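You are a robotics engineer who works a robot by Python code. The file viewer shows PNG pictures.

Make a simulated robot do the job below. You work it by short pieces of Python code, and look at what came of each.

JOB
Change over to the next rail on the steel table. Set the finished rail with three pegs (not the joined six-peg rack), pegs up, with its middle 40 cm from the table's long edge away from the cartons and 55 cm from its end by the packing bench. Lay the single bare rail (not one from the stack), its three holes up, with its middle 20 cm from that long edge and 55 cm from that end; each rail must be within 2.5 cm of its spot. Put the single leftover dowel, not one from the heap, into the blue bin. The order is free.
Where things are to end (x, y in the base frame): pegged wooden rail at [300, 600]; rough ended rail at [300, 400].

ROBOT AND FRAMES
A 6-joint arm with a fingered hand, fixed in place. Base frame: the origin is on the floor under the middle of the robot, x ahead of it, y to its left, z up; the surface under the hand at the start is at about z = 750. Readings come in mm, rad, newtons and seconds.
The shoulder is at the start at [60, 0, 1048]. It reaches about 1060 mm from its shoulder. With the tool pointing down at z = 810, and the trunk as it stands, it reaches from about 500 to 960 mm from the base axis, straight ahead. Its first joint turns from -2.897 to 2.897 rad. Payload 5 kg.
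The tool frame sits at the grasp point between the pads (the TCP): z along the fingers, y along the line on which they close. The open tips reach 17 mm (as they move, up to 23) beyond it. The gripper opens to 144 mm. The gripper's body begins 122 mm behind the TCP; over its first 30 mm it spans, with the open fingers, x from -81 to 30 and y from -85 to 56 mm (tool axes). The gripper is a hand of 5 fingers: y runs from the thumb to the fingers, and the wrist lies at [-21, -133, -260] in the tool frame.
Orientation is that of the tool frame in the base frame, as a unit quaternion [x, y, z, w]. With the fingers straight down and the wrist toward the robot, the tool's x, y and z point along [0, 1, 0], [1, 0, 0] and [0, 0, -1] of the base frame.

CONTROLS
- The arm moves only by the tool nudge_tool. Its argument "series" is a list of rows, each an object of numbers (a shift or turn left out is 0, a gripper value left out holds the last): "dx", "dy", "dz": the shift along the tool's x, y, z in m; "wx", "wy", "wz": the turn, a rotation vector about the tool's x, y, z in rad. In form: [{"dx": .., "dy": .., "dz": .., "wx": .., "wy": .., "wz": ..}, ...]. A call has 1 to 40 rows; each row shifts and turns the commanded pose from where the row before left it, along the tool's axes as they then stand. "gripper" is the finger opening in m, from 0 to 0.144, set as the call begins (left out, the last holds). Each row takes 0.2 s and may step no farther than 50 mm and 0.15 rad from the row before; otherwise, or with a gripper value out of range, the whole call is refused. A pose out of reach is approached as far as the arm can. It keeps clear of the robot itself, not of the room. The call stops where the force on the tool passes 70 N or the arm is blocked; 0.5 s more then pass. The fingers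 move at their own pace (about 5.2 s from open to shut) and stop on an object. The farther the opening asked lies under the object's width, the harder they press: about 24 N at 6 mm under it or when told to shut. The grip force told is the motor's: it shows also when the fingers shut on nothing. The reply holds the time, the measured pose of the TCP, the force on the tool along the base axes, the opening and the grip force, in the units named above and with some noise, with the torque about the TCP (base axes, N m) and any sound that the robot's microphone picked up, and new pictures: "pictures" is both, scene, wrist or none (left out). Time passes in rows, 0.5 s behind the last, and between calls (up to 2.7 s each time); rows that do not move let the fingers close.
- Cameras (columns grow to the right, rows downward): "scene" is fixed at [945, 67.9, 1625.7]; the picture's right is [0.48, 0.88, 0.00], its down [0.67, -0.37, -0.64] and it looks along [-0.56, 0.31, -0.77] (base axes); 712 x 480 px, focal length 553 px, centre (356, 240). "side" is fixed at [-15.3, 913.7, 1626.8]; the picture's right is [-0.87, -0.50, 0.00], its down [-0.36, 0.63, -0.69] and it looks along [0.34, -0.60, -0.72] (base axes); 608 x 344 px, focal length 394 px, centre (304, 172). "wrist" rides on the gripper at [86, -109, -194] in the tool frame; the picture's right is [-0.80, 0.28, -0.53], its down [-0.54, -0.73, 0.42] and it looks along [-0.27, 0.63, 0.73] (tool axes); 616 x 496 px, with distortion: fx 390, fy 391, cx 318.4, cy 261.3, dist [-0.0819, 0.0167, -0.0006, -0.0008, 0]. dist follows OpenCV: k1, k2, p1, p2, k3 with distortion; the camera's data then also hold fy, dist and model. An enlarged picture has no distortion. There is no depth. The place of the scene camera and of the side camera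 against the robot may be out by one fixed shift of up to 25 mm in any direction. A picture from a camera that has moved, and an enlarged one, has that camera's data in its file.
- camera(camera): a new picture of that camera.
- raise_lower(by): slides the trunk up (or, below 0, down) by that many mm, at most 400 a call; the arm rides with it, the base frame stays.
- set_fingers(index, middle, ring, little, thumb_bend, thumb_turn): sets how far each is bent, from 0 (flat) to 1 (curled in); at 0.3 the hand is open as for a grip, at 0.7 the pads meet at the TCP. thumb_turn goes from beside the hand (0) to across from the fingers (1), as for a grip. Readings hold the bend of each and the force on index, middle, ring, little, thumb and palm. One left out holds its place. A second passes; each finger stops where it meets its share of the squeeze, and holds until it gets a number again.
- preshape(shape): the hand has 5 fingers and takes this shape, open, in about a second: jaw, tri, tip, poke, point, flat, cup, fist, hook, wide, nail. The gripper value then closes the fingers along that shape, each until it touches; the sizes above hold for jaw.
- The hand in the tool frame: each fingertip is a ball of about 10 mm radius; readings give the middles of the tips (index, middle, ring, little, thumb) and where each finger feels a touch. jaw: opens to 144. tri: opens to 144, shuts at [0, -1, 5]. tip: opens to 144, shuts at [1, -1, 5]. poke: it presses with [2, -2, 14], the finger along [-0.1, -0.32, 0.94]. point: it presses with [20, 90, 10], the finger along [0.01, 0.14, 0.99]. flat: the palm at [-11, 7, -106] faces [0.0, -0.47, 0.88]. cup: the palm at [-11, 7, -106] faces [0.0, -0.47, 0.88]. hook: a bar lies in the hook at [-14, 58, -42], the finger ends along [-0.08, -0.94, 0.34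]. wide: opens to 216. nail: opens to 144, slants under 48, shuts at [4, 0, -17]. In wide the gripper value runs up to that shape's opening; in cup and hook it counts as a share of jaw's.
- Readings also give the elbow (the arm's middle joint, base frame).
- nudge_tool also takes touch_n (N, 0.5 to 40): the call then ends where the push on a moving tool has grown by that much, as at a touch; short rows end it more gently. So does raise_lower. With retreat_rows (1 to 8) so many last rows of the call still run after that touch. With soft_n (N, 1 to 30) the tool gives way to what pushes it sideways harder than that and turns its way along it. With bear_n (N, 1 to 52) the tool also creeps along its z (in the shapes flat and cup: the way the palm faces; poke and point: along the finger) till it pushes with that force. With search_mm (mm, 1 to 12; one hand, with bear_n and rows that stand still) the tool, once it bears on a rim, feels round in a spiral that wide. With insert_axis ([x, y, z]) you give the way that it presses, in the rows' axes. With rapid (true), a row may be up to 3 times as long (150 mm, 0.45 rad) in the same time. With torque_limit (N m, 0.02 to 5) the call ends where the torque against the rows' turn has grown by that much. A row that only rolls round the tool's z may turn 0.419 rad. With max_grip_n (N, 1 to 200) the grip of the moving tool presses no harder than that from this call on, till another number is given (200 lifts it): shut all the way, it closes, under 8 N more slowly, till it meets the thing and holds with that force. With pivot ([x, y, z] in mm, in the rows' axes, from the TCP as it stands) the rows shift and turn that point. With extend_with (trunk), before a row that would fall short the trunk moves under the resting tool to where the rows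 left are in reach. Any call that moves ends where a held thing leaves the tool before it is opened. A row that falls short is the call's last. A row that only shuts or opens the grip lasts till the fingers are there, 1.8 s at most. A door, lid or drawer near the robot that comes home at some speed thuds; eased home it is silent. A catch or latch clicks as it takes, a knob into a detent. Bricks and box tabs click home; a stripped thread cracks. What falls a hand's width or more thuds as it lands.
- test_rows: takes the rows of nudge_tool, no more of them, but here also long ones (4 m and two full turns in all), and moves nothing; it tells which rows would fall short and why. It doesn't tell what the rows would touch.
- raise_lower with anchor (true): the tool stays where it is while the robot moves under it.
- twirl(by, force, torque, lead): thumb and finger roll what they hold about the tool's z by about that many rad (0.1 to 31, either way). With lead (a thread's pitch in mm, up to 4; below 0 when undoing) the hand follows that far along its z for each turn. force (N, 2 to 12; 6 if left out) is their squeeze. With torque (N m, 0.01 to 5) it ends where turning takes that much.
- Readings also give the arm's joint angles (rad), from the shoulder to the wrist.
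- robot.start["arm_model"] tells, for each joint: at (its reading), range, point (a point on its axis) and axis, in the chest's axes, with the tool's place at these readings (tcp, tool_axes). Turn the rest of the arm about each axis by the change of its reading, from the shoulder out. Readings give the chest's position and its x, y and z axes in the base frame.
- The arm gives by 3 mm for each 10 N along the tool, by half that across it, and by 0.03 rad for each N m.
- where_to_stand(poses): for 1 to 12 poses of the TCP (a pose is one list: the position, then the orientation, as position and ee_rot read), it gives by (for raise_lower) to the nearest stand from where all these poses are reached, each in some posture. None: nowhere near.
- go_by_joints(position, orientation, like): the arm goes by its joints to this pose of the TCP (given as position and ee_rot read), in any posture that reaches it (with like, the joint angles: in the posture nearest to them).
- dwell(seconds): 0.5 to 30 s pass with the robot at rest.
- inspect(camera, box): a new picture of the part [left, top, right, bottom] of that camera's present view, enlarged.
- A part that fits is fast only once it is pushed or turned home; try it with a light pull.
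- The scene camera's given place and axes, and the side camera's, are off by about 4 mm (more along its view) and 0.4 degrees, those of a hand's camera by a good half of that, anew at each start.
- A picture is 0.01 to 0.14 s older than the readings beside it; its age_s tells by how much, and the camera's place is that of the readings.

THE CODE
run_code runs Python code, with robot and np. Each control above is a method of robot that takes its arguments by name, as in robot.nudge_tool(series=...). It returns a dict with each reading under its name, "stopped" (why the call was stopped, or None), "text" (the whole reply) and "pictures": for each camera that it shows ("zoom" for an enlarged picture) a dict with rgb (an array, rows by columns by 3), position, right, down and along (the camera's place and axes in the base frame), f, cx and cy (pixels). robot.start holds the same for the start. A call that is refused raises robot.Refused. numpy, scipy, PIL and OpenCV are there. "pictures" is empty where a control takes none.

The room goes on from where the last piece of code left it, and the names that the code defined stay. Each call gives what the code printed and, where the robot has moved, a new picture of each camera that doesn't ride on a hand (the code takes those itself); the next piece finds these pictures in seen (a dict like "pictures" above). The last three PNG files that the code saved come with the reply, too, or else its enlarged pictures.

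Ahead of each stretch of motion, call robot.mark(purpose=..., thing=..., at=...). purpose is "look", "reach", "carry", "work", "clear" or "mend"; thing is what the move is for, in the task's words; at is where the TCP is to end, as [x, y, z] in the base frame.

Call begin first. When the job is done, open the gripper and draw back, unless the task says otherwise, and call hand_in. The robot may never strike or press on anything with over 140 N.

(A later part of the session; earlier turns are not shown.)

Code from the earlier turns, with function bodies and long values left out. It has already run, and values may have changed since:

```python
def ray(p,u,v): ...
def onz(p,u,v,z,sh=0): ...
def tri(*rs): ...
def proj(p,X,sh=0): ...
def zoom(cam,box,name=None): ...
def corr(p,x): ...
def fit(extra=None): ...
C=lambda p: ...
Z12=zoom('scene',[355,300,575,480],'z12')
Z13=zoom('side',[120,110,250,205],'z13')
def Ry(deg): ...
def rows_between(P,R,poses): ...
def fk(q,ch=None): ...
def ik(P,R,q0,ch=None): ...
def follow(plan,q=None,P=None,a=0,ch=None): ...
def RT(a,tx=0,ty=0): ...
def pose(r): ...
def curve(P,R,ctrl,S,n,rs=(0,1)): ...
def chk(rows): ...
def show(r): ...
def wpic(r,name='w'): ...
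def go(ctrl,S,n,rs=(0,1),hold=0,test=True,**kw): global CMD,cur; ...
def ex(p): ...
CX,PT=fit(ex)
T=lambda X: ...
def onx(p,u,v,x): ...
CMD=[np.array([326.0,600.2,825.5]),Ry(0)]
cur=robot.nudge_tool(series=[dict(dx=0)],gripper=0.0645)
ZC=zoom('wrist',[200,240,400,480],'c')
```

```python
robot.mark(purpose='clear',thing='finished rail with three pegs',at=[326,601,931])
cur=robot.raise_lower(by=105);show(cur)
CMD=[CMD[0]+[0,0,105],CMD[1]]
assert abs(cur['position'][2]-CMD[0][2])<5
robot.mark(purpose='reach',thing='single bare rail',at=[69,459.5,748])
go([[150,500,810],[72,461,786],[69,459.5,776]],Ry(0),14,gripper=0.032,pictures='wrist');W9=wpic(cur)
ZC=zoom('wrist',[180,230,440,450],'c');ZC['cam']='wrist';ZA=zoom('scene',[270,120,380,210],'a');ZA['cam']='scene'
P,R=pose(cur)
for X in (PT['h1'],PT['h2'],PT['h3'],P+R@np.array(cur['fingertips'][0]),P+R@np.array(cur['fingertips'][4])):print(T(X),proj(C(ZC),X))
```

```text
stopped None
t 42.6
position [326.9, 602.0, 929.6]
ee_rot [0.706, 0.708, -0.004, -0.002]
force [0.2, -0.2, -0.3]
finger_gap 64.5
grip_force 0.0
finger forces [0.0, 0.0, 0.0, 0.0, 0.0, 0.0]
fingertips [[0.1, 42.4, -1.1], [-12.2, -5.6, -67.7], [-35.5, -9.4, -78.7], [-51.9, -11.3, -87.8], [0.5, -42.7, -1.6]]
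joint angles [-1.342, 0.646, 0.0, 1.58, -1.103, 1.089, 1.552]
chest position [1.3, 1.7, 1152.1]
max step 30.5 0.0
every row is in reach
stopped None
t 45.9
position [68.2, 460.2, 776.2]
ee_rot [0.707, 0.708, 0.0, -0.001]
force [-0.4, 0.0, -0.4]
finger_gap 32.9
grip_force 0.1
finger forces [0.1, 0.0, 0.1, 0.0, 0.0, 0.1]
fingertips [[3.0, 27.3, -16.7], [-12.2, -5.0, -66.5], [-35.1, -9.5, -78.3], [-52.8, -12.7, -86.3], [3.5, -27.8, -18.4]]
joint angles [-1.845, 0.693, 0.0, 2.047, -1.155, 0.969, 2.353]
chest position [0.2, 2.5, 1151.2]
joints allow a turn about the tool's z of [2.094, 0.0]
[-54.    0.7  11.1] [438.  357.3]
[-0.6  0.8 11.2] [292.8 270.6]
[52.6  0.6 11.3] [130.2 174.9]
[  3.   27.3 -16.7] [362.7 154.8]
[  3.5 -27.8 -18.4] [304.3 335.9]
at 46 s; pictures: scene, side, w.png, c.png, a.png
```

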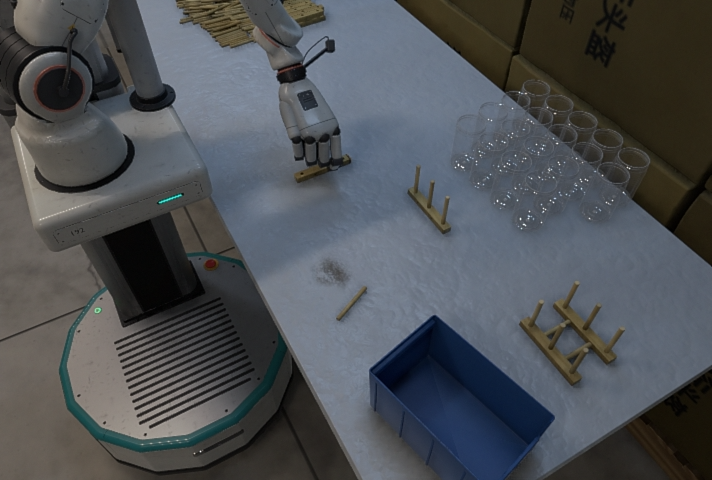

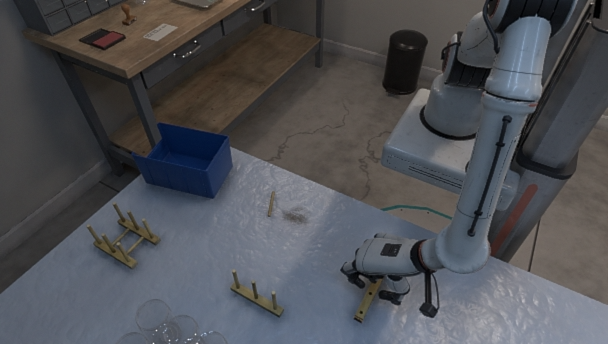

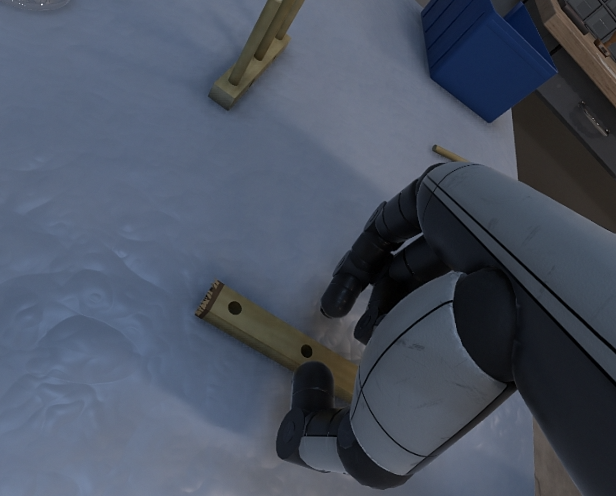

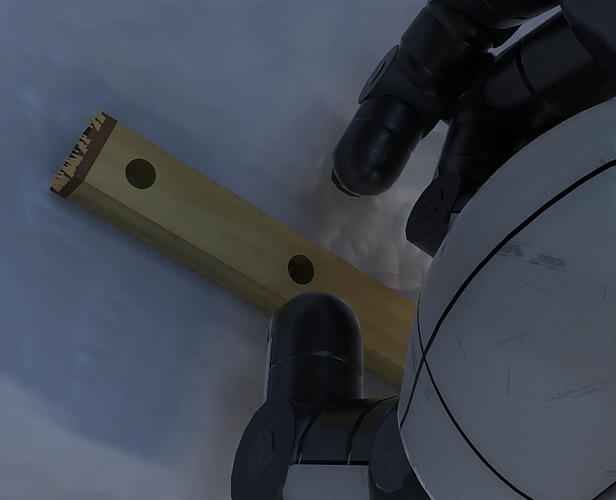

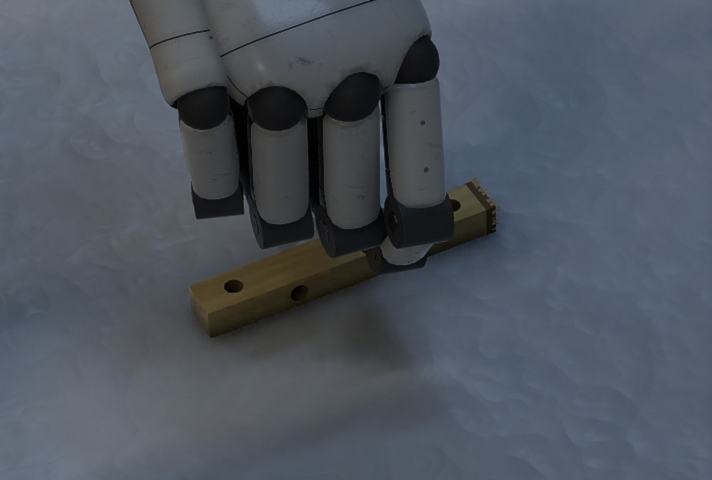

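```python
go([[70,456.5,762],[70,456.5,752]],Ry(0),4)
go([[70,456.5,738]],Ry(0),7,touch_n=3)
assert cur['stopped'] and cur['position'][2]<750
cur=robot.nudge_tool(series=[dict(dx=0)]*5,gripper=0.0,max_grip_n=5,bear_n=2,pictures='wrist');show(cur)
ZC=zoom('wrist',[180,230,440,450],'c');ZC['cam']='wrist';ZA=zoom('scene',[270,120,380,210],'a');ZB=zoom('side',[320,240,440,335],'b')
```

```text
max step 7.1 0.0
every row is in reach
stopped None
t 47.0
position [69.9, 458.1, 751.2]
ee_rot [0.707, 0.708, -0.001, -0.001]
force [0.1, 0.6, 0.3]
finger_gap 32.9
grip_force 0.0
finger forces [0.1, 0.0, 0.0, 0.0, 0.1, 0.0]
fingertips [[3.0, 27.3, -16.7], [-12.2, -5.0, -66.5], [-35.1, -9.5, -78.3], [-52.8, -12.7, -86.3], [3.5, -27.8, -18.4]]
joint angles [-1.843, 0.754, 0.0, 2.032, -1.178, 0.935, 2.409]
chest position [0.2, 2.6, 1151.2]
joints allow a turn about the tool's z of [2.094, -1.222]
max step 2.4 0.0
every row is in reach
stopped stopped in row 6: the force on the tool changed by as much as was asked; the commanded pose now lies on the row's line, as far along as the tool got
t 48.7
position [70.6, 456.7, 745.7]
ee_rot [0.707, 0.708, 0.0, -0.001]
force [0.3, -0.3, 0.5]
finger_gap 32.9
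grip_force 0.0
finger forces [0.9, 0.0, 0.1, 0.1, 0.0, 0.1]
fingertips [[3.0, 27.3, -16.7], [-12.2, -5.0, -66.5], [-35.1, -9.5, -78.3], [-52.8, -12.7, -86.3], [3.5, -27.8, -18.4]]
joint angles [-1.845, 0.77, 0.0, 2.026, -1.187, 0.927, 2.428]
chest position [0.2, 2.5, 1151.1]
touch [[7.6, 21.0, -6.0], None, None, None, None]
joints allow a turn about the tool's z of [2.094, -1.222]
stopped in row 6 the force on the tool changed by as much as was asked; the commanded pose now lies on the row's line, as far along as the tool got
stopped None
t 50.9
position [70.3, 457.2, 745.6]
ee_rot [0.707, 0.708, 0.0, -0.001]
force [-0.4, 0.3, 1.5]
finger_gap 15.0
grip_force 4.9
finger forces [6.0, 0.0, 0.0, 0.0, 4.8, 0.0]
fingertips [[5.3, 16.8, -16.0], [-11.2, -4.4, -80.3], [-36.3, -7.8, -89.4], [-51.2, -8.8, -97.7], [2.4, -20.2, -18.2]]
joint angles [-1.845, 0.771, 0.0, 2.025, -1.187, 0.927, 2.428]
chest position [0.1, 2.4, 1151.2]
mean force [0.37, -0.22, 1.35]
touch [[5.7, 8.4, -14.5], None, None, None, [2.8, -11.3, -17.7]]
joints allow a turn about the tool's z of [2.094, -1.222]
at 51 s; pictures: scene, side, c.png, a.png, b.png
```

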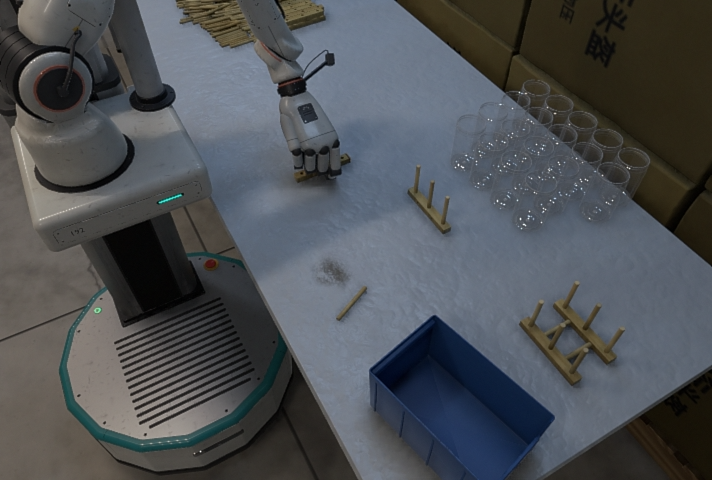

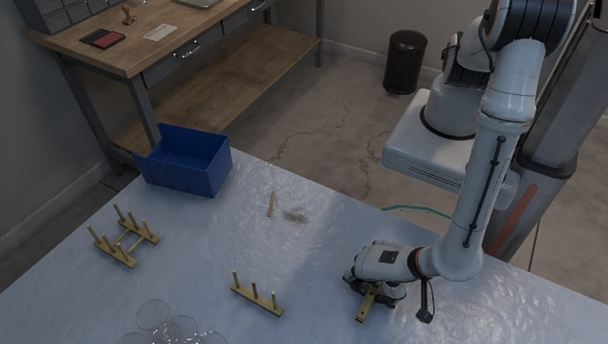

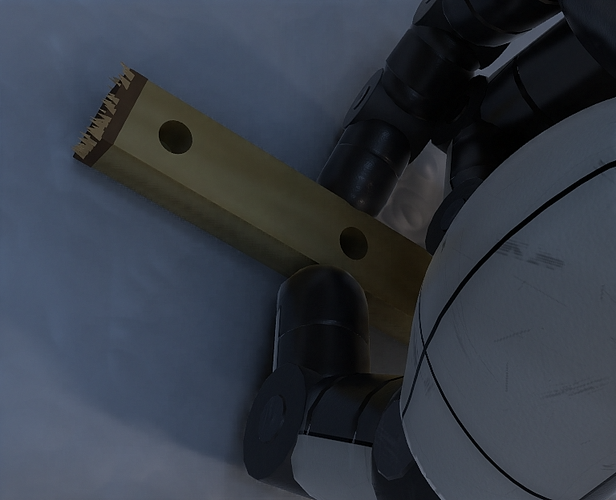

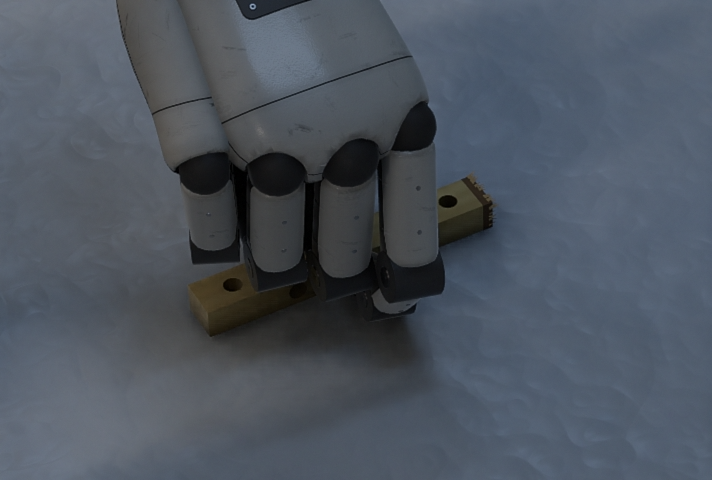

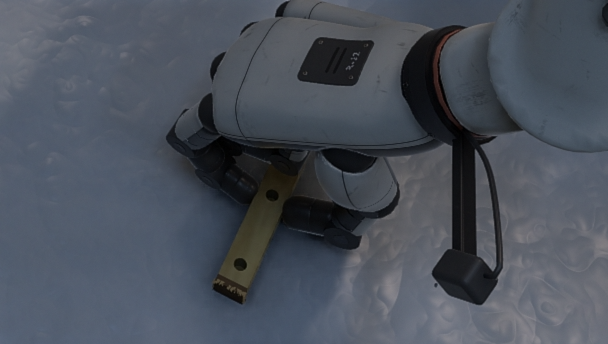

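```python
CMD[1]=Ry(0)
robot.mark(purpose='carry',thing='single bare rail',at=[301,396.5,746])
go([[71,457,763]],Ry(0),3)
if cur['finger forces'][4]>3 and cur['finger_gap']>10:
    go([[90,452,770],[285,400,770],[301,396.5,758]],Ry(0),13,pictures='wrist')
ZC=zoom('wrist',[180,230,440,450],'c');ZC['cam']='wrist';ZA=zoom('scene',[290,190,420,300],'a');ZB=zoom('side',[250,200,370,295],'b')
```

```text
max step 7.2 0.0
every row is in reach
stopped None
t 51.9
position [71.7, 457.6, 761.2]
ee_rot [0.707, 0.708, -0.001, -0.001]
force [0.2, -0.2, -0.2]
finger_gap 14.4
grip_force 5.1
finger forces [4.2, 0.0, 0.1, 0.0, 4.2, 0.1]
fingertips [[3.7, 17.1, -16.1], [-11.2, -4.4, -80.3], [-35.9, -7.8, -91.2], [-51.2, -8.8, -97.7], [2.4, -20.2, -18.2]]
joint angles [-1.843, 0.728, 0.0, 2.042, -1.171, 0.946, 2.389]
chest position [0.2, 2.5, 1151.2]
touch [[3.4, 9.0, -17.0], None, None, None, [3.4, -11.0, -17.5]]
joints allow a turn about the tool's z of [2.094, -1.222]
max step 23.6 0.0
every row is in reach
stopped None
t 55.0
position [301.9, 397.2, 755.8]
ee_rot [0.706, 0.708, -0.003, -0.003]
force [-1.1, 0.3, 0.3]
finger_gap 14.4
grip_force 5.1
finger forces [4.2, 0.0, 0.1, 0.0, 4.1, 0.0]
fingertips [[3.7, 17.1, -16.1], [-11.2, -4.4, -80.3], [-35.9, -7.8, -91.2], [-51.2, -8.8, -97.7], [2.4, -20.2, -18.2]]
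joint angles [-1.286, 0.67, 0.0, 2.222, -1.696, 0.709, 2.536]
chest position [0.3, 1.9, 1153.2]
touch [[4.1, 9.1, -16.4], None, None, None, [3.0, -10.8, -17.8]]
joints allow a turn about the tool's z of [2.618, -0.698]
at 55 s; pictures: scene, side, c.png, a.png, b.png
```

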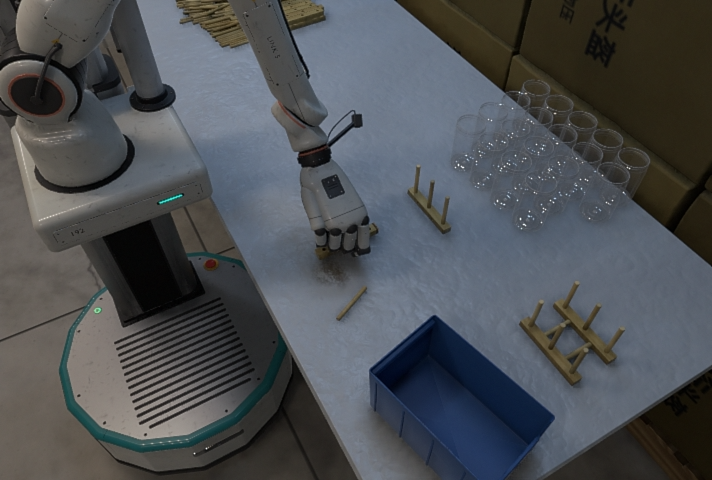

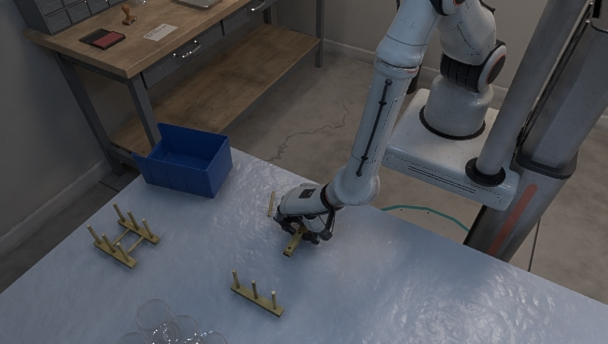

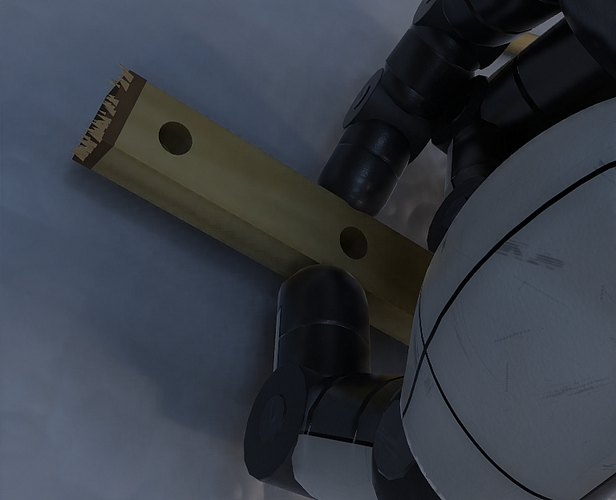

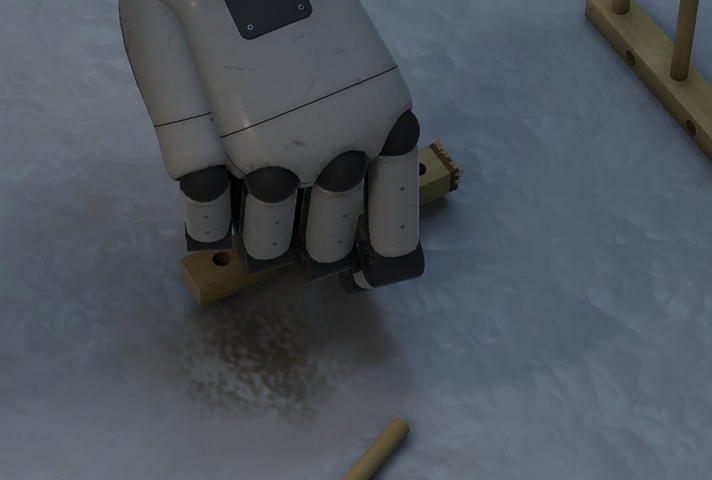

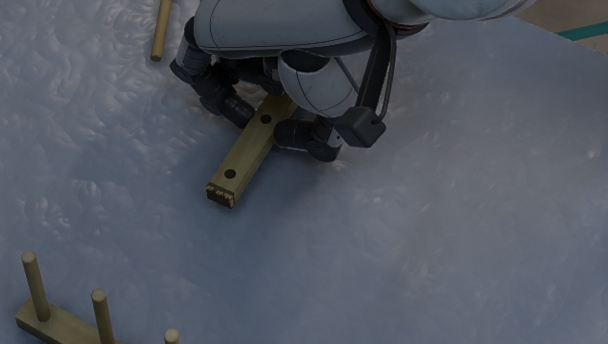

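```python
go([[301,396.5,741]],Ry(0),8,touch_n=1.5)
assert cur['position'][2]<748
robot.mark(purpose='clear',thing='single bare rail',at=[301,396.5,778])
cur=robot.nudge_tool(series=[dict(dx=0)],gripper=0.026);show(cur)
ZB=zoom('side',[250,200,370,295],'b')
DM=(PT['E1']+PT['E2'])/2
for a in (25,22,19):
    Q=DM-Ry(a)@[3.5,0,0]
    pl=[([301,397,778],Ry(0)),([Q[0],Q[1],778],Ry(a)),([Q[0],Q[1],738],Ry(a)),([Q[0],Q[1],800],Ry(a))]
    print(a,robot.test_rows(series=rows_between(*CMD,pl))['text'].split('\n')[0][:150])
follow([([429,338,770],25),([429,338,742],25),([429,338,790],20),([440,338,860],5),([500,345,930],0),([700,362,930],0),([700,362,830],10)],q=np.array(cur['joint angles']),P=CMD[0],a=0,ch=np.array(cur['chest position']))
```

```text
max step 2.7 0.0
every row is in reach
stopped stopped in row 7: the force on the tool changed by as much as was asked; the commanded pose now lies on the row's line, as far along as the tool got
t 56.8
position [299.8, 396.5, 744.4]
ee_rot [0.707, 0.708, -0.002, -0.002]
force [0.5, -0.7, -0.5]
finger_gap 15.1
grip_force 4.7
finger forces [4.7, 0.0, 0.1, 0.1, 4.5, 0.0]
fingertips [[4.0, 16.2, -16.5], [-11.2, -4.4, -80.3], [-35.9, -7.8, -91.2], [-51.2, -8.8, -97.7], [4.2, -21.3, -17.8]]
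joint angles [-1.288, 0.703, 0.0, 2.21, -1.726, 0.71, 2.574]
chest position [0.2, 2.0, 1153.1]
touch [[4.9, 9.5, -16.3], None, None, None, [4.1, -11.4, -18.1]]
joints allow a turn about the tool's z of [2.618, -0.698]
stopped in row 7 the force on the tool changed by as much as was asked; the commanded pose now lies on the row's line, as far along as the tool got
stopped None
t 58.1
position [300.3, 396.0, 744.8]
ee_rot [0.707, 0.708, -0.002, -0.002]
force [-1.4, 0.2, -0.3]
finger_gap 24.2
grip_force 0.1
finger forces [0.2, 0.0, 0.1, 0.0, 0.0, 0.1]
fingertips [[4.0, 20.6, -15.6], [-11.2, -4.4, -80.3], [-34.8, -8.8, -90.8], [-51.2, -8.8, -97.7], [3.4, -26.3, -18.4]]
joint angles [-1.286, 0.702, 0.0, 2.211, -1.726, 0.709, 2.574]
chest position [0.2, 2.0, 1153.2]
mean force [-0.03, 0.08, 0.04]
joints allow a turn about the tool's z of [2.618, -0.698]
25 every row is in reach
22 every row is in reach
19 every row is in reach
[429, 338, 770] 25 [-0.8, 0.61, 0.0, 2.3, -2.74, 0.51, 2.82] 1e-21 elb [ 225.2  168.  1420.8] wr [ 317.1  262.4 1030.2]
[429, 338, 742] 25 [-0.8, 0.7, 0.0, 2.27, -2.81, 0.56, 2.86] 2e-17 elb [ 240.7  183.8 1399.5] wr [ 317.1  262.4 1002.2]
[429, 338, 790] 20 [-0.83, 0.55, 0.0, 2.31, -2.51, 0.48, 2.7] 3e-26 elb [ 209.2  161.4 1433.9] wr [ 311.   272.4 1050.2]
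[440, 338, 860] 5 [-0.89, 0.39, 0.0, 2.28, -1.71, 0.52, 2.14] 3e-22 elb [ 167.9  131.6 1466.4] wr [ 309.   305.2 1120.2]
[500, 345, 930] 0 [-0.81, 0.32, 0.0, 2.11, -1.28, 0.58, 1.63] 2e-24 elb [ 163.1  108.3 1476.7] wr [ 366.7  323.8 1190.2]
[700, 362, 930] 0 [-0.59, 0.69, 0.0, 1.51, -0.92, 0.59, 1.04] 4e-23 elb [ 272.8  142.9 1400.9] wr [ 566.7  340.8 1190.2]
[700, 362, 830] 10 [-0.56, 0.84, 0.0, 1.53, -1.06, 0.32, 1.2] 7e-24 elb [ 307.3  153.1 1359.4] wr [ 572.4  317.9 1090.2]
at 58 s; pictures: scene, side, b.png
```

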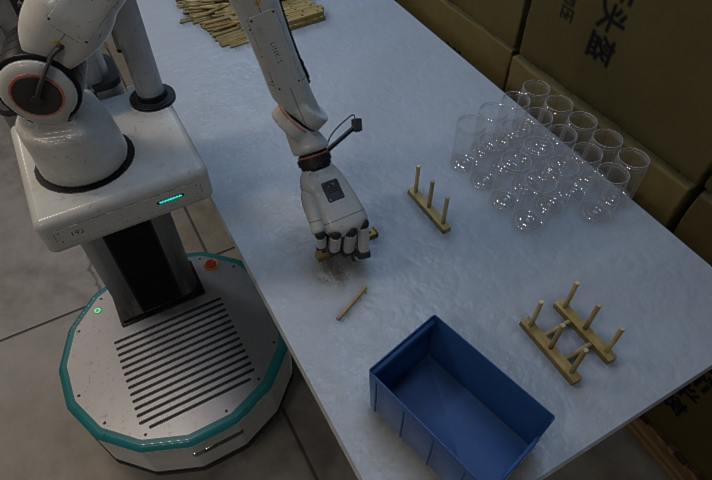

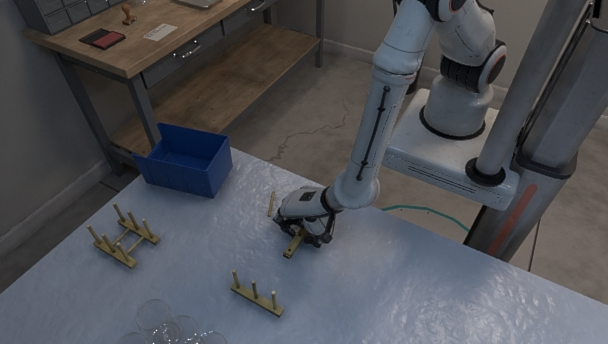

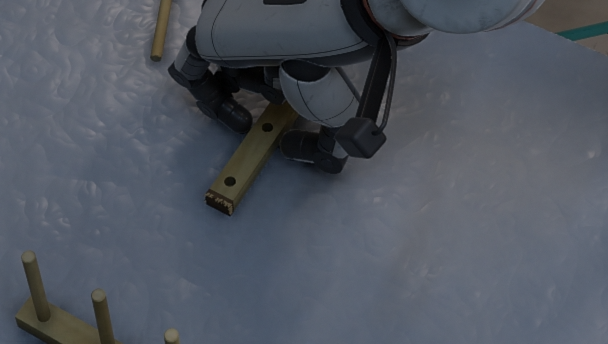

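```python
Q=DM-Ry(24)@[3.8,-0.8,0]
CMD=[np.array([300.6,396.3,744.8]),Ry(0)]
robot.mark(purpose='reach',thing='single leftover dowel',at=[Q[0],Q[1],744])
go([[300.6,396.3,768],[304,395,785],[Q[0]-8,Q[1]+4,785],[Q[0],Q[1],762]],Ry(24),14,(.2,.95),pictures='wrist')
ZC=zoom('wrist',[180,230,440,450],'c');ZC['cam']='wrist';ZB=zoom('side',[220,160,350,270],'b');ZB['cam']='side'
P,R=pose(cur)
for X in (PT['E1'],DM,PT['E2'],P+R@np.array(cur['fingertips'][0]),P+R@np.array(cur['fingertips'][4])):print(T(X),proj(C(ZC),X))
```

```text
max step 16.7 0.051
every row is in reach
stopped None
t 61.4
position [433.0, 338.9, 761.2]
ee_rot [0.545, 0.838, -0.001, -0.003]
force [0.7, -1.1, -0.3]
finger_gap 26.4
grip_force 0.0
finger forces [0.1, 0.0, 0.0, 0.1, 0.1, 0.0]
fingertips [[4.4, 24.3, -15.7], [-12.4, -5.6, -67.5], [-35.2, -10.3, -79.1], [-51.9, -12.2, -86.8], [2.1, -25.7, -17.1]]
joint angles [-0.794, 0.634, 0.0, 2.286, -2.74, 0.513, 2.831]
chest position [0.8, 1.6, 1153.2]
joints allow a turn about the tool's z of [3.316, 0.0]
[-41.9  -2.    6. ] [419.5 336.5]
[ 2.9 -3.1  6.4] [293.3 265.3]
[47.8 -4.1  6.7] [153.4 186.4]
[  4.4  24.3 -15.7] [359.7 156.5]
[  2.1 -25.7 -17.1] [316.5 322.8]
at 61 s; pictures: scene, side, c.png, b.png
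```

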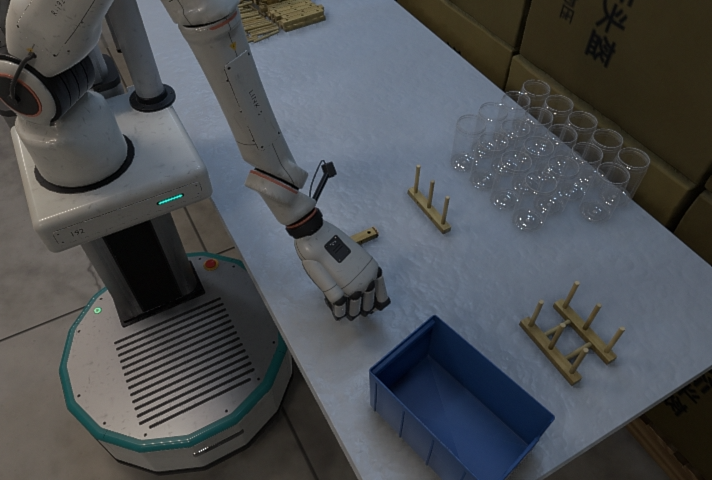

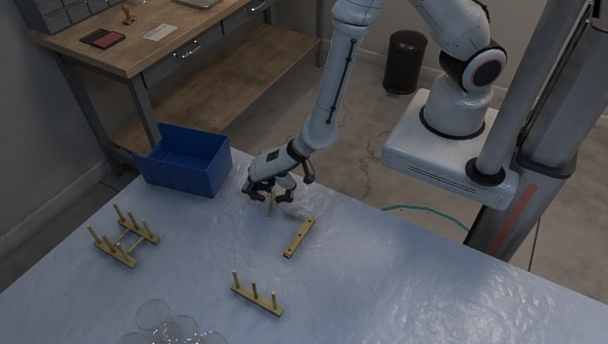

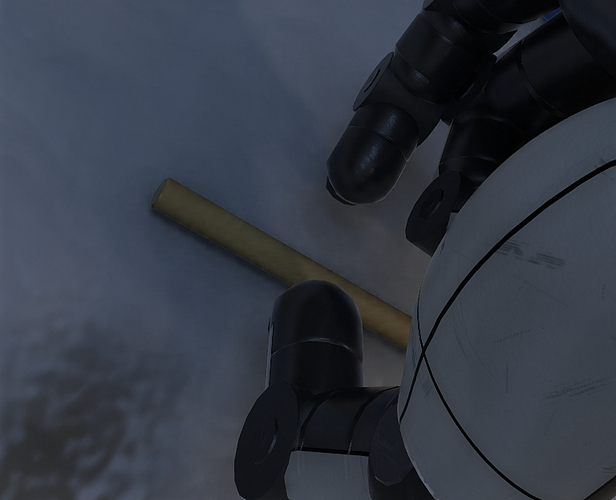

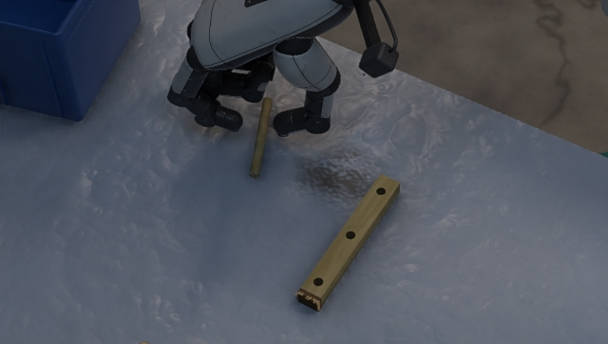

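```python
Q=CMD[0]+Ry(24)@[0,-2,0]
go([[Q[0],Q[1],755],[Q[0],Q[1],738]],Ry(24),9,gripper=0.020,touch_n=3)
assert cur['stopped'] and cur['position'][2]<748
cur=robot.nudge_tool(series=[dict(dx=0)]*6,gripper=0.0,max_grip_n=5,bear_n=3,pictures='wrist');show(cur)
ZC=zoom('wrist',[180,230,440,450],'c');ZC['cam']='wrist';ZB=zoom('side',[235,170,315,225],'b')
```

```text
max step 3.4 0.0
every row is in reach
stopped stopped in row 8: the force on the tool changed by as much as was asked; the commanded pose now lies on the row's line, as far along as the tool got
t 63.5
position [430.9, 340.9, 743.9]
ee_rot [0.546, 0.838, 0.0, -0.002]
force [0.2, 0.4, 3.5]
finger_gap 18.5
grip_force 0.1
finger forces [3.5, 0.1, 0.0, 0.1, 0.0, 0.1]
fingertips [[3.7, 20.3, -15.3], [-12.4, -5.9, -67.2], [-34.6, -10.1, -78.1], [-51.9, -12.2, -88.7], [2.8, -20.9, -17.0]]
joint angles [-0.796, 0.684, 0.0, 2.271, -2.784, 0.552, 2.861]
chest position [0.7, 1.5, 1153.2]
touch [[8.9, 13.3, -5.0], None, None, None, None]
joints allow a turn about the tool's z of [3.316, 0.0]
stopped in row 8 the force on the tool changed by as much as was asked; the commanded pose now lies on the row's line, as far along as the tool got
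stopped None
t 66.1
position [429.7, 338.7, 744.2]
ee_rot [0.545, 0.838, 0.0, -0.002]
force [0.3, -0.2, 3.7]
finger_gap 2.1
grip_force 5.1
finger forces [5.4, 0.0, 0.0, 0.0, 4.0, 0.0]
fingertips [[5.8, 9.2, -15.6], [-12.4, -4.3, -81.1], [-35.1, -8.0, -90.8], [-51.9, -9.5, -98.4], [3.0, -13.5, -17.4]]
joint angles [-0.794, 0.686, 0.0, 2.271, -2.787, 0.552, 2.862]
chest position [0.8, 1.5, 1153.2]
mean force [0.6, -0.13, 2.91]
touch [[6.4, 1.6, -9.6], None, None, None, [3.5, -5.1, -12.2]]
joints allow a turn about the tool's z of [3.316, 0.0]
at 66 s; pictures: scene, side, c.png, b.png
```

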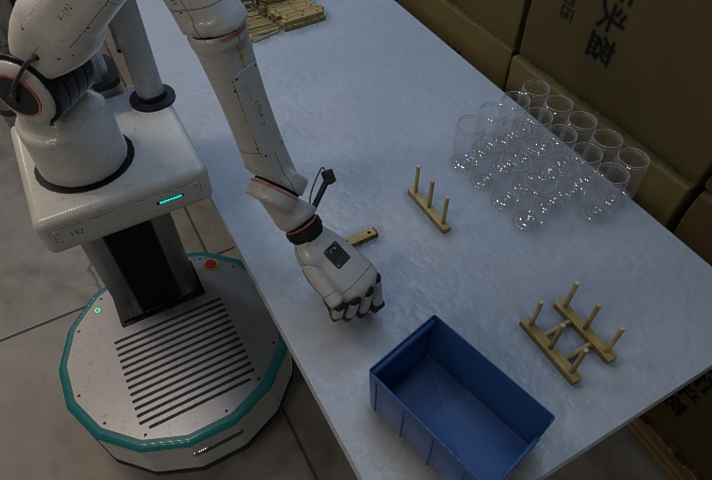

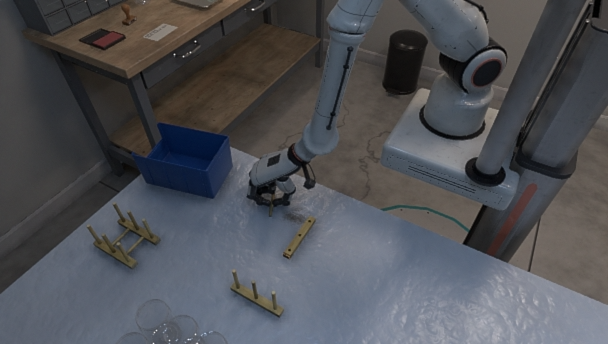

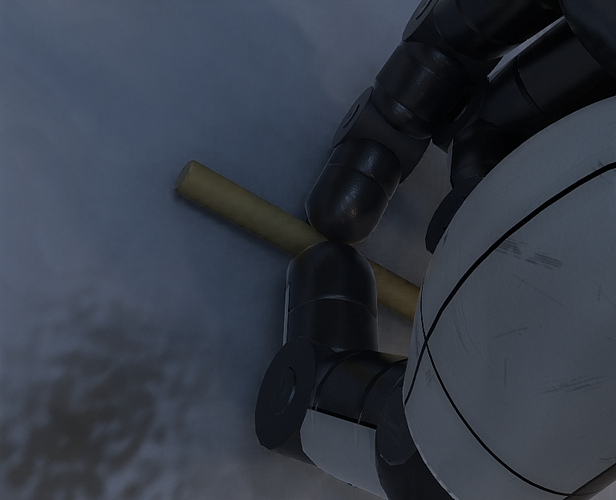

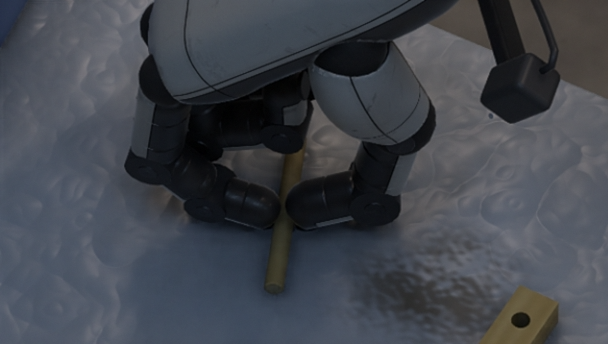

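```python
B=[tri(ray(C(Z12),*a),ray(C(Z13),*b))[0] for a,b in [((274,42),(385,220)),((102,187),(460,95)),((595,312),(116,155))]];print(B)
byaw=np.degrees(np.arctan2(*(B[2]-B[0])[[1,0]]));BC=(B[0]+B[1])/2+Ry(byaw)@[0,126,0];print(byaw,BC)
CMD[1]=Ry(24)
robot.mark(purpose='carry',thing='single leftover dowel',at=[BC[0],BC[1],775])
go([CMD[0]+[0,0,26]],Ry(24),4,pictures='wrist')
ZC=zoom('wrist',[180,230,440,450],'c');ZC['cam']='wrist';ZB=zoom('side',[225,150,325,225],'b')
ps=curve(CMD[0],CMD[1],[[440,340,850],[475,344,925],[BC[0]-20,BC[1]-3,925],[BC[0],BC[1],895]],RT(byaw,0,-15),24,(0.02,.6))
q=np.array(cur['joint angles'])
for X,S in ps:
    q,c=ik(X,S,q,np.array(cur['chest position']));print(X,[round(float(v),2) for v in q])
chk(rows_between(*CMD,ps+[([BC[0],BC[1],772],RT(byaw,0,-15))]))
```

```text
[array([583.7, 408.3, 873.8]), array([618.4, 268.9, 876.4]), array([808.5, 460.6, 878.4])]
13.106287959773821 [723.8 367.1 875.1]
max step 7.6 0.0
every row is in reach
stopped None
t 67.3
position [429.7, 339.7, 768.2]
ee_rot [0.545, 0.838, 0.0, -0.002]
force [0.5, 0.0, 0.3]
finger_gap 1.4
grip_force 5.2
finger forces [3.4, 0.0, 0.0, 0.0, 3.6, 0.2]
fingertips [[5.8, 9.2, -15.6], [-12.4, -4.3, -81.1], [-35.1, -8.0, -90.8], [-51.9, -9.5, -98.4], [3.0, -13.5, -17.4]]
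joint angles [-0.796, 0.611, 0.0, 2.297, -2.721, 0.503, 2.817]
chest position [0.8, 1.5, 1153.2]
touch [[2.2, 1.8, -9.9], None, None, None, [2.1, -6.6, -10.2]]
joints allow a turn about the tool's z of [3.316, 0.0]
[431.2 340.9 772.5] [-0.8, 0.61, 0.0, 2.29, -2.69, 0.5, 2.79]
[431.9 340.8 778.7] [-0.8, 0.59, 0.0, 2.29, -2.67, 0.48, 2.78]
[433.2 340.7 788.5] [-0.81, 0.56, 0.0, 2.3, -2.58, 0.46, 2.71]
[435.1 340.6 802. ] [-0.82, 0.53, 0.0, 2.3, -2.46, 0.44, 2.6]
[438.  340.6 819.1] [-0.83, 0.48, 0.0, 2.29, -2.28, 0.42, 2.44]
[442.2 340.7 839.6] [-0.84, 0.43, 0.0, 2.28, -2.06, 0.41, 2.23]
[447.7 341.1 861. ] [-0.85, 0.39, 0.0, 2.26, -1.83, 0.42, 1.99]
[455.  341.7 881.8] [-0.86, 0.35, 0.0, 2.24, -1.64, 0.45, 1.78]
[467.1 343.  899.9] [-0.86, 0.34, 0.0, 2.2, -1.49, 0.49, 1.6]
[486.  344.8 911.1] [-0.84, 0.35, 0.0, 2.14, -1.4, 0.53, 1.47]
[507.  346.7 917.6] [-0.83, 0.38, 0.0, 2.07, -1.35, 0.57, 1.37]
[528.6 348.7 921.5] [-0.81, 0.42, 0.0, 2.0, -1.31, 0.61, 1.29]
[550.5 350.6 923.7] [-0.8, 0.46, 0.0, 1.93, -1.28, 0.65, 1.22]
[572.5 352.6 924.8] [-0.78, 0.5, 0.0, 1.85, -1.26, 0.69, 1.17]
[594.5 354.5 925. ] [-0.76, 0.54, 0.0, 1.79, -1.23, 0.68, 1.11]
[616.5 356.5 924.5] [-0.73, 0.58, 0.0, 1.73, -1.2, 0.68, 1.06]
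[638.4 358.5 923.3] [-0.71, 0.62, 0.0, 1.66, -1.17, 0.68, 1.0]
[660.3 360.5 921. ] [-0.69, 0.67, 0.0, 1.58, -1.14, 0.68, 0.94]
[680.9 362.4 917.3] [-0.67, 0.72, 0.0, 1.51, -1.11, 0.68, 0.89]
[697.4 364.1 912.6] [-0.65, 0.76, 0.0, 1.45, -1.08, 0.68, 0.85]
[709.8 365.4 907.1] [-0.64, 0.8, 0.0, 1.4, -1.07, 0.68, 0.82]
[717.9 366.4 901.5] [-0.64, 0.82, 0.0, 1.37, -1.06, 0.68, 0.81]
[722.3 366.9 897.1] [-0.63, 0.84, 0.0, 1.35, -1.06, 0.68, 0.8]
[723.8 367.1 895. ] [-0.63, 0.85, 0.0, 1.34, -1.06, 0.68, 0.8]
max step 123.0 0.03
every row is in reach
at 67 s; pictures: scene, side, c.png, b.png
```

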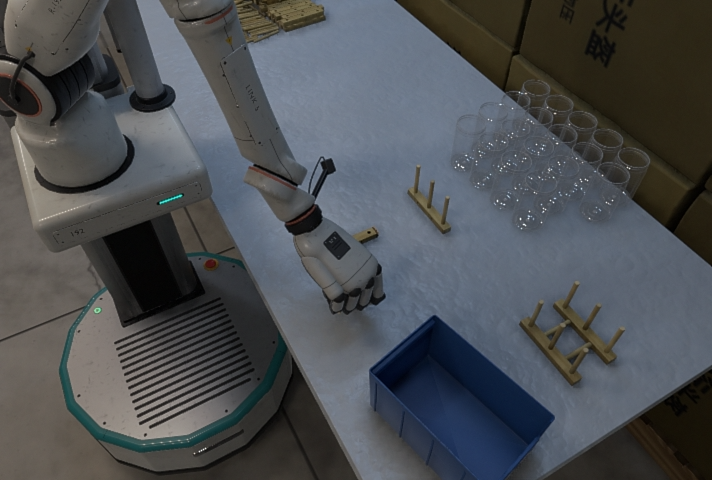

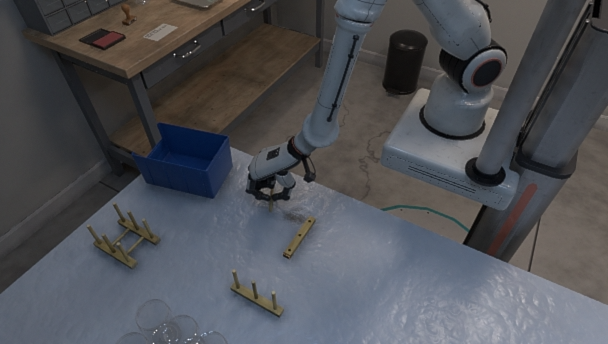

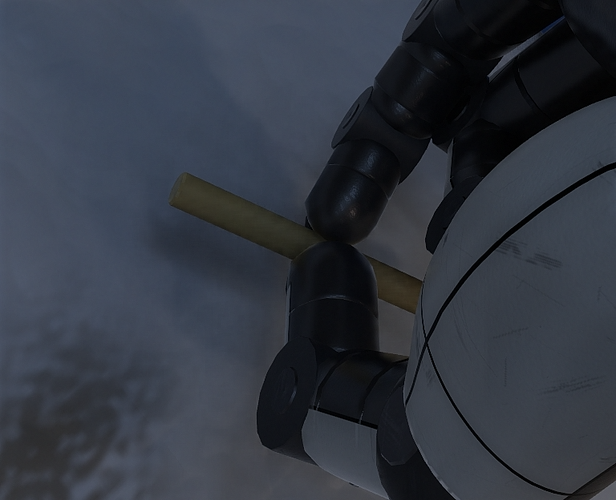

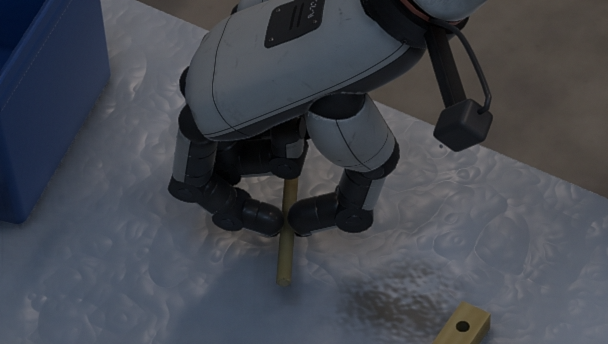

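```python
SB=RT(byaw,0,-15)
go([[440,340,850],[475,344,925],[BC[0]-5,BC[1]-1,928],[BC[0],BC[1],855]],SB,25,(0.02,.55),pictures='wrist');W10=wpic(cur)
ZA=zoom('scene',[355,260,600,480],'a');ZB=zoom('side',[110,70,290,210],'b')
```

```text
max step 22.7 0.032
every row is in reach
stopped None
t 73.3
position [722.0, 364.8, 852.5]
ee_rot [0.615, 0.778, -0.081, 0.101]
force [-0.2, -0.4, -0.3]
finger_gap 0.2
grip_force 5.1
finger forces [4.0, 0.0, 0.1, 0.0, 4.1, 0.0]
fingertips [[5.8, 9.2, -15.6], [-12.4, -4.3, -81.1], [-35.1, -8.0, -90.8], [-51.9, -9.5, -98.4], [3.5, -13.6, -17.0]]
joint angles [-0.627, 0.902, 0.0, 1.354, -1.117, 0.625, 0.906]
chest position [1.4, 2.6, 1152.7]
touch [[-0.5, 1.8, -7.3], None, None, None, [2.0, -5.2, -11.5]]
joints allow a turn about the tool's z of [1.047, -0.175]
at 73 s; pictures: scene, side, w.png, a.png, b.png
```

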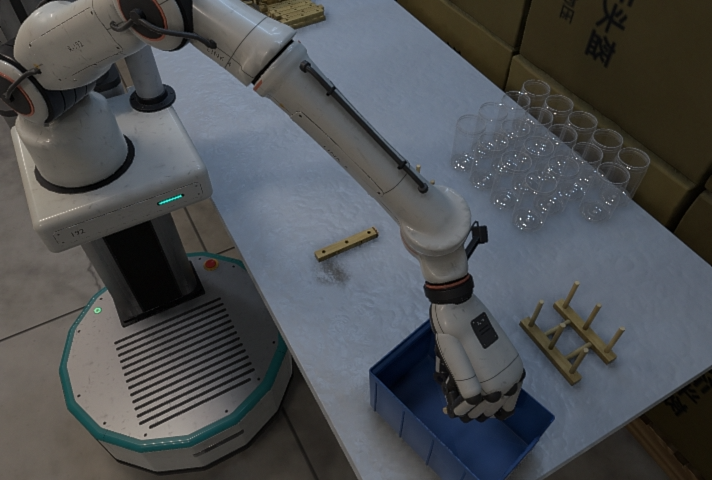

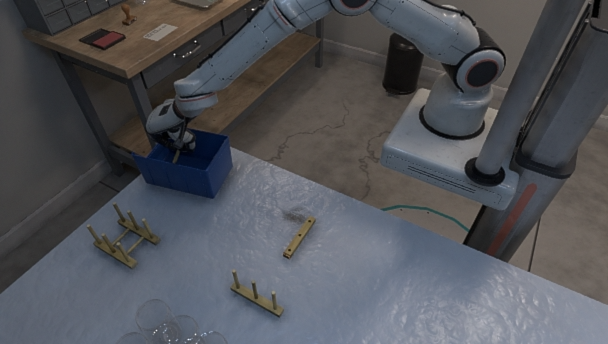

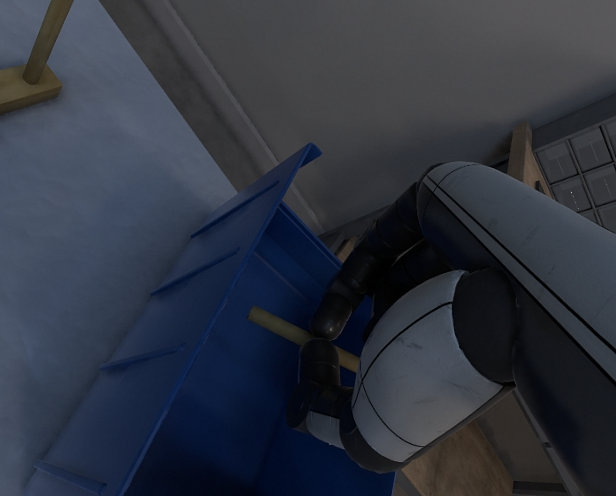

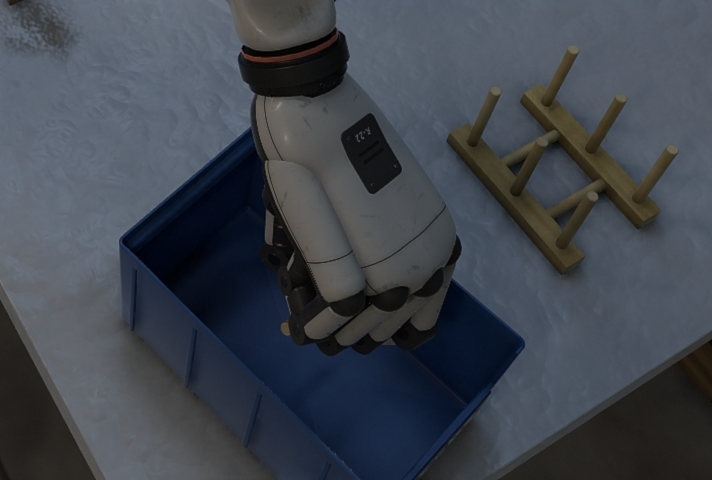

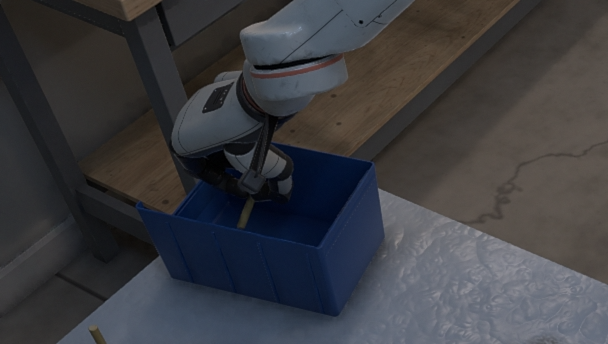

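```python
go([[BC[0]-2,BC[1]-.5,805]],SB,5)
go([[BC[0]-2,BC[1]-.5,769]],SB,8,touch_n=3)
if cur['position'][2]<790:
    robot.mark(purpose='clear',thing='single leftover dowel',at=[BC[0]-20,BC[1],960])
    cur=robot.nudge_tool(series=[dict(dx=0)],gripper=0.022,pictures='wrist');show(cur);print(cur['text'][-200:]);wpic(cur)
ZA=zoom('scene',[355,260,600,480],'a')
```

```text
max step 12.1 0.0
every row is in reach
stopped None
t 74.7
position [720.5, 364.0, 803.2]
ee_rot [0.615, 0.778, -0.082, 0.101]
force [0.7, -0.1, -0.5]
finger_gap 0.2
grip_force 4.3
finger forces [4.9, 0.0, 0.0, 0.0, 5.0, 0.1]
fingertips [[5.8, 9.2, -15.6], [-12.4, -4.3, -81.1], [-35.1, -8.0, -90.8], [-51.9, -9.5, -98.4], [3.3, -13.5, -17.1]]
joint angles [-0.627, 0.986, 0.0, 1.34, -1.206, 0.581, 1.035]
chest position [1.5, 2.6, 1152.7]
touch [[-0.1, 1.2, -8.3], None, None, None, [1.4, -4.4, -11.3]]
joints allow a turn about the tool's z of [1.047, -0.175]
max step 5.6 0.0
every row is in reach
stopped None
t 76.7
position [721.4, 364.8, 766.4]
ee_rot [0.615, 0.778, -0.082, 0.101]
force [-0.3, -0.8, 0.9]
finger_gap 0.2
grip_force 4.5
finger forces [6.3, 0.0, 0.0, 0.0, 6.1, 0.0]
fingertips [[5.8, 9.2, -15.6], [-12.4, -4.3, -81.1], [-35.1, -8.0, -90.8], [-51.9, -9.5, -98.4], [3.3, -13.5, -17.1]]
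joint angles [-0.628, 1.059, 0.0, 1.309, -1.267, 0.56, 1.117]
chest position [1.5, 2.6, 1152.7]
touch [[0.6, 1.9, -8.7], None, None, None, [0.7, -5.1, -11.3]]
joints allow a turn about the tool's z of [1.047, -0.175]
stopped None
t 78.4
position [721.5, 364.7, 766.6]
ee_rot [0.615, 0.778, -0.082, 0.101]
force [-0.4, -0.3, -0.8]
finger_gap 21.5
grip_force 0.1
finger forces [0.1, 0.1, 0.1, 0.1, 0.1, 0.1]
fingertips [[4.0, 21.7, -15.4], [-11.9, -5.2, -67.7], [-35.4, -8.7, -80.3], [-50.9, -12.0, -87.4], [3.4, -22.8, -17.2]]
joint angles [-0.628, 1.059, 0.0, 1.309, -1.271, 0.56, 1.119]
chest position [1.5, 2.6, 1152.7]
mean force [0.06, 0.13, 0.02]
joints allow a turn about the tool's z of [1.047, -0.175]
urn about the tool's z of: [1.047, -0.175]
trunk travel left (down, up): [-562.0, 28.0]
chest position: [1.5, 2.6, 1152.7]
chest axes: [[1.0, 0.0, -0.0014], [0.0, 1.0, -0.0017], [0.0014, 0.0017, 1.0]]
at 78 s; pictures: scene, side, w.png, a.png
```

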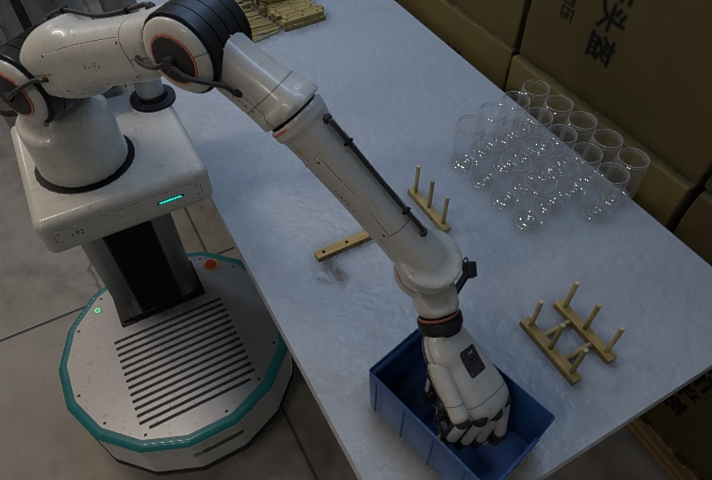

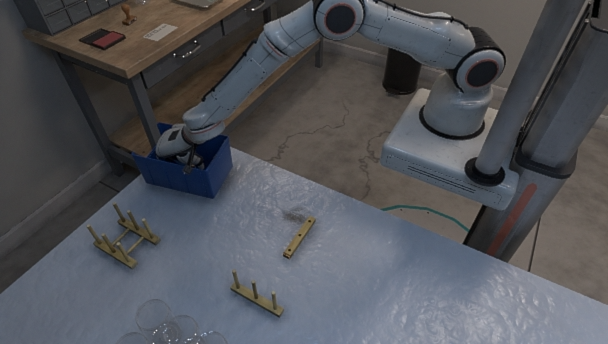

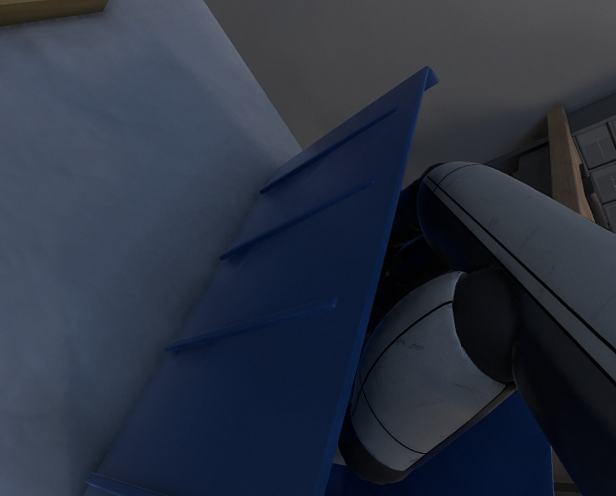

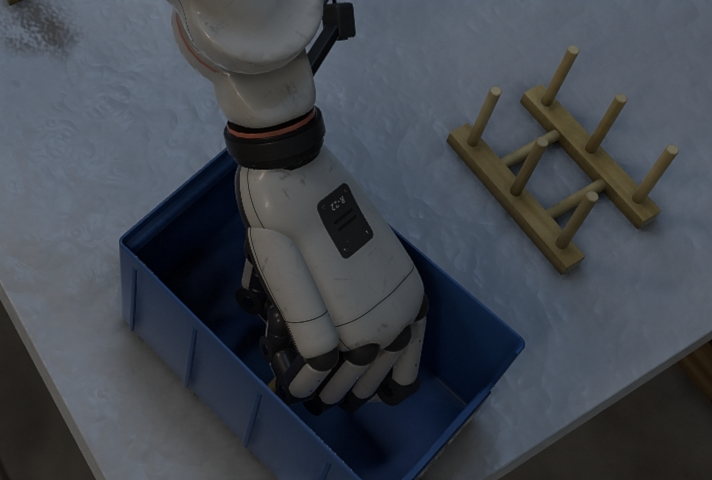

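```python
robot.mark(purpose='clear',thing='blue bin',at=[600,350,1020])
go([[BC[0]-2,BC[1]-.5,895]],SB,7)
go([[BC[0]-5,BC[1]-1,985],[600,350,1020]],SB,12,gripper=0.10)
ZA=zoom('scene',[355,300,575,480],'a');ZB=zoom('side',[215,205,335,325],'b');ZB['cam']='side';ZD=zoom('scene',[295,155,465,275],'c');ZD['cam']='scene'
```

```text
max step 21.9 0.0
every row is in reach
stopped None
t 80.2
position [720.6, 366.0, 893.5]
ee_rot [0.615, 0.778, -0.081, 0.1]
force [0.7, 0.1, 0.4]
finger_gap 21.5
grip_force 0.1
finger forces [0.0, 0.1, 0.0, 0.0, 0.1, 0.1]
fingertips [[4.0, 21.7, -15.4], [-11.8, -4.9, -66.9], [-34.7, -10.2, -78.7], [-50.9, -12.1, -86.7], [3.4, -22.8, -17.2]]
joint angles [-0.627, 0.829, 0.0, 1.372, -1.056, 0.663, 0.812]
chest position [1.3, 2.5, 1152.7]
joints allow a turn about the tool's z of [1.222, -0.349]
max step 20.1 0.0
every row is in reach
stopped None
t 82.9
position [600.3, 348.1, 1019.4]
ee_rot [0.615, 0.778, -0.08, 0.101]
force [0.4, -0.3, 1.1]
finger_gap 98.3
grip_force 0.1
finger forces [0.1, 0.0, 0.0, 0.0, 0.0, 0.0]
fingertips [[0.1, 60.5, 5.3], [-11.8, -4.9, -66.9], [-34.7, -10.2, -78.7], [-50.9, -12.1, -86.7], [-0.6, -60.9, 3.6]]
joint angles [-0.735, 0.387, 0.0, 1.751, -1.045, 0.791, 0.794]
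chest position [0.5, 2.9, 1151.6]
joints allow a turn about the tool's z of [1.92, -0.349]
at 83 s; pictures: scene, side, a.png, b.png, c.png
```

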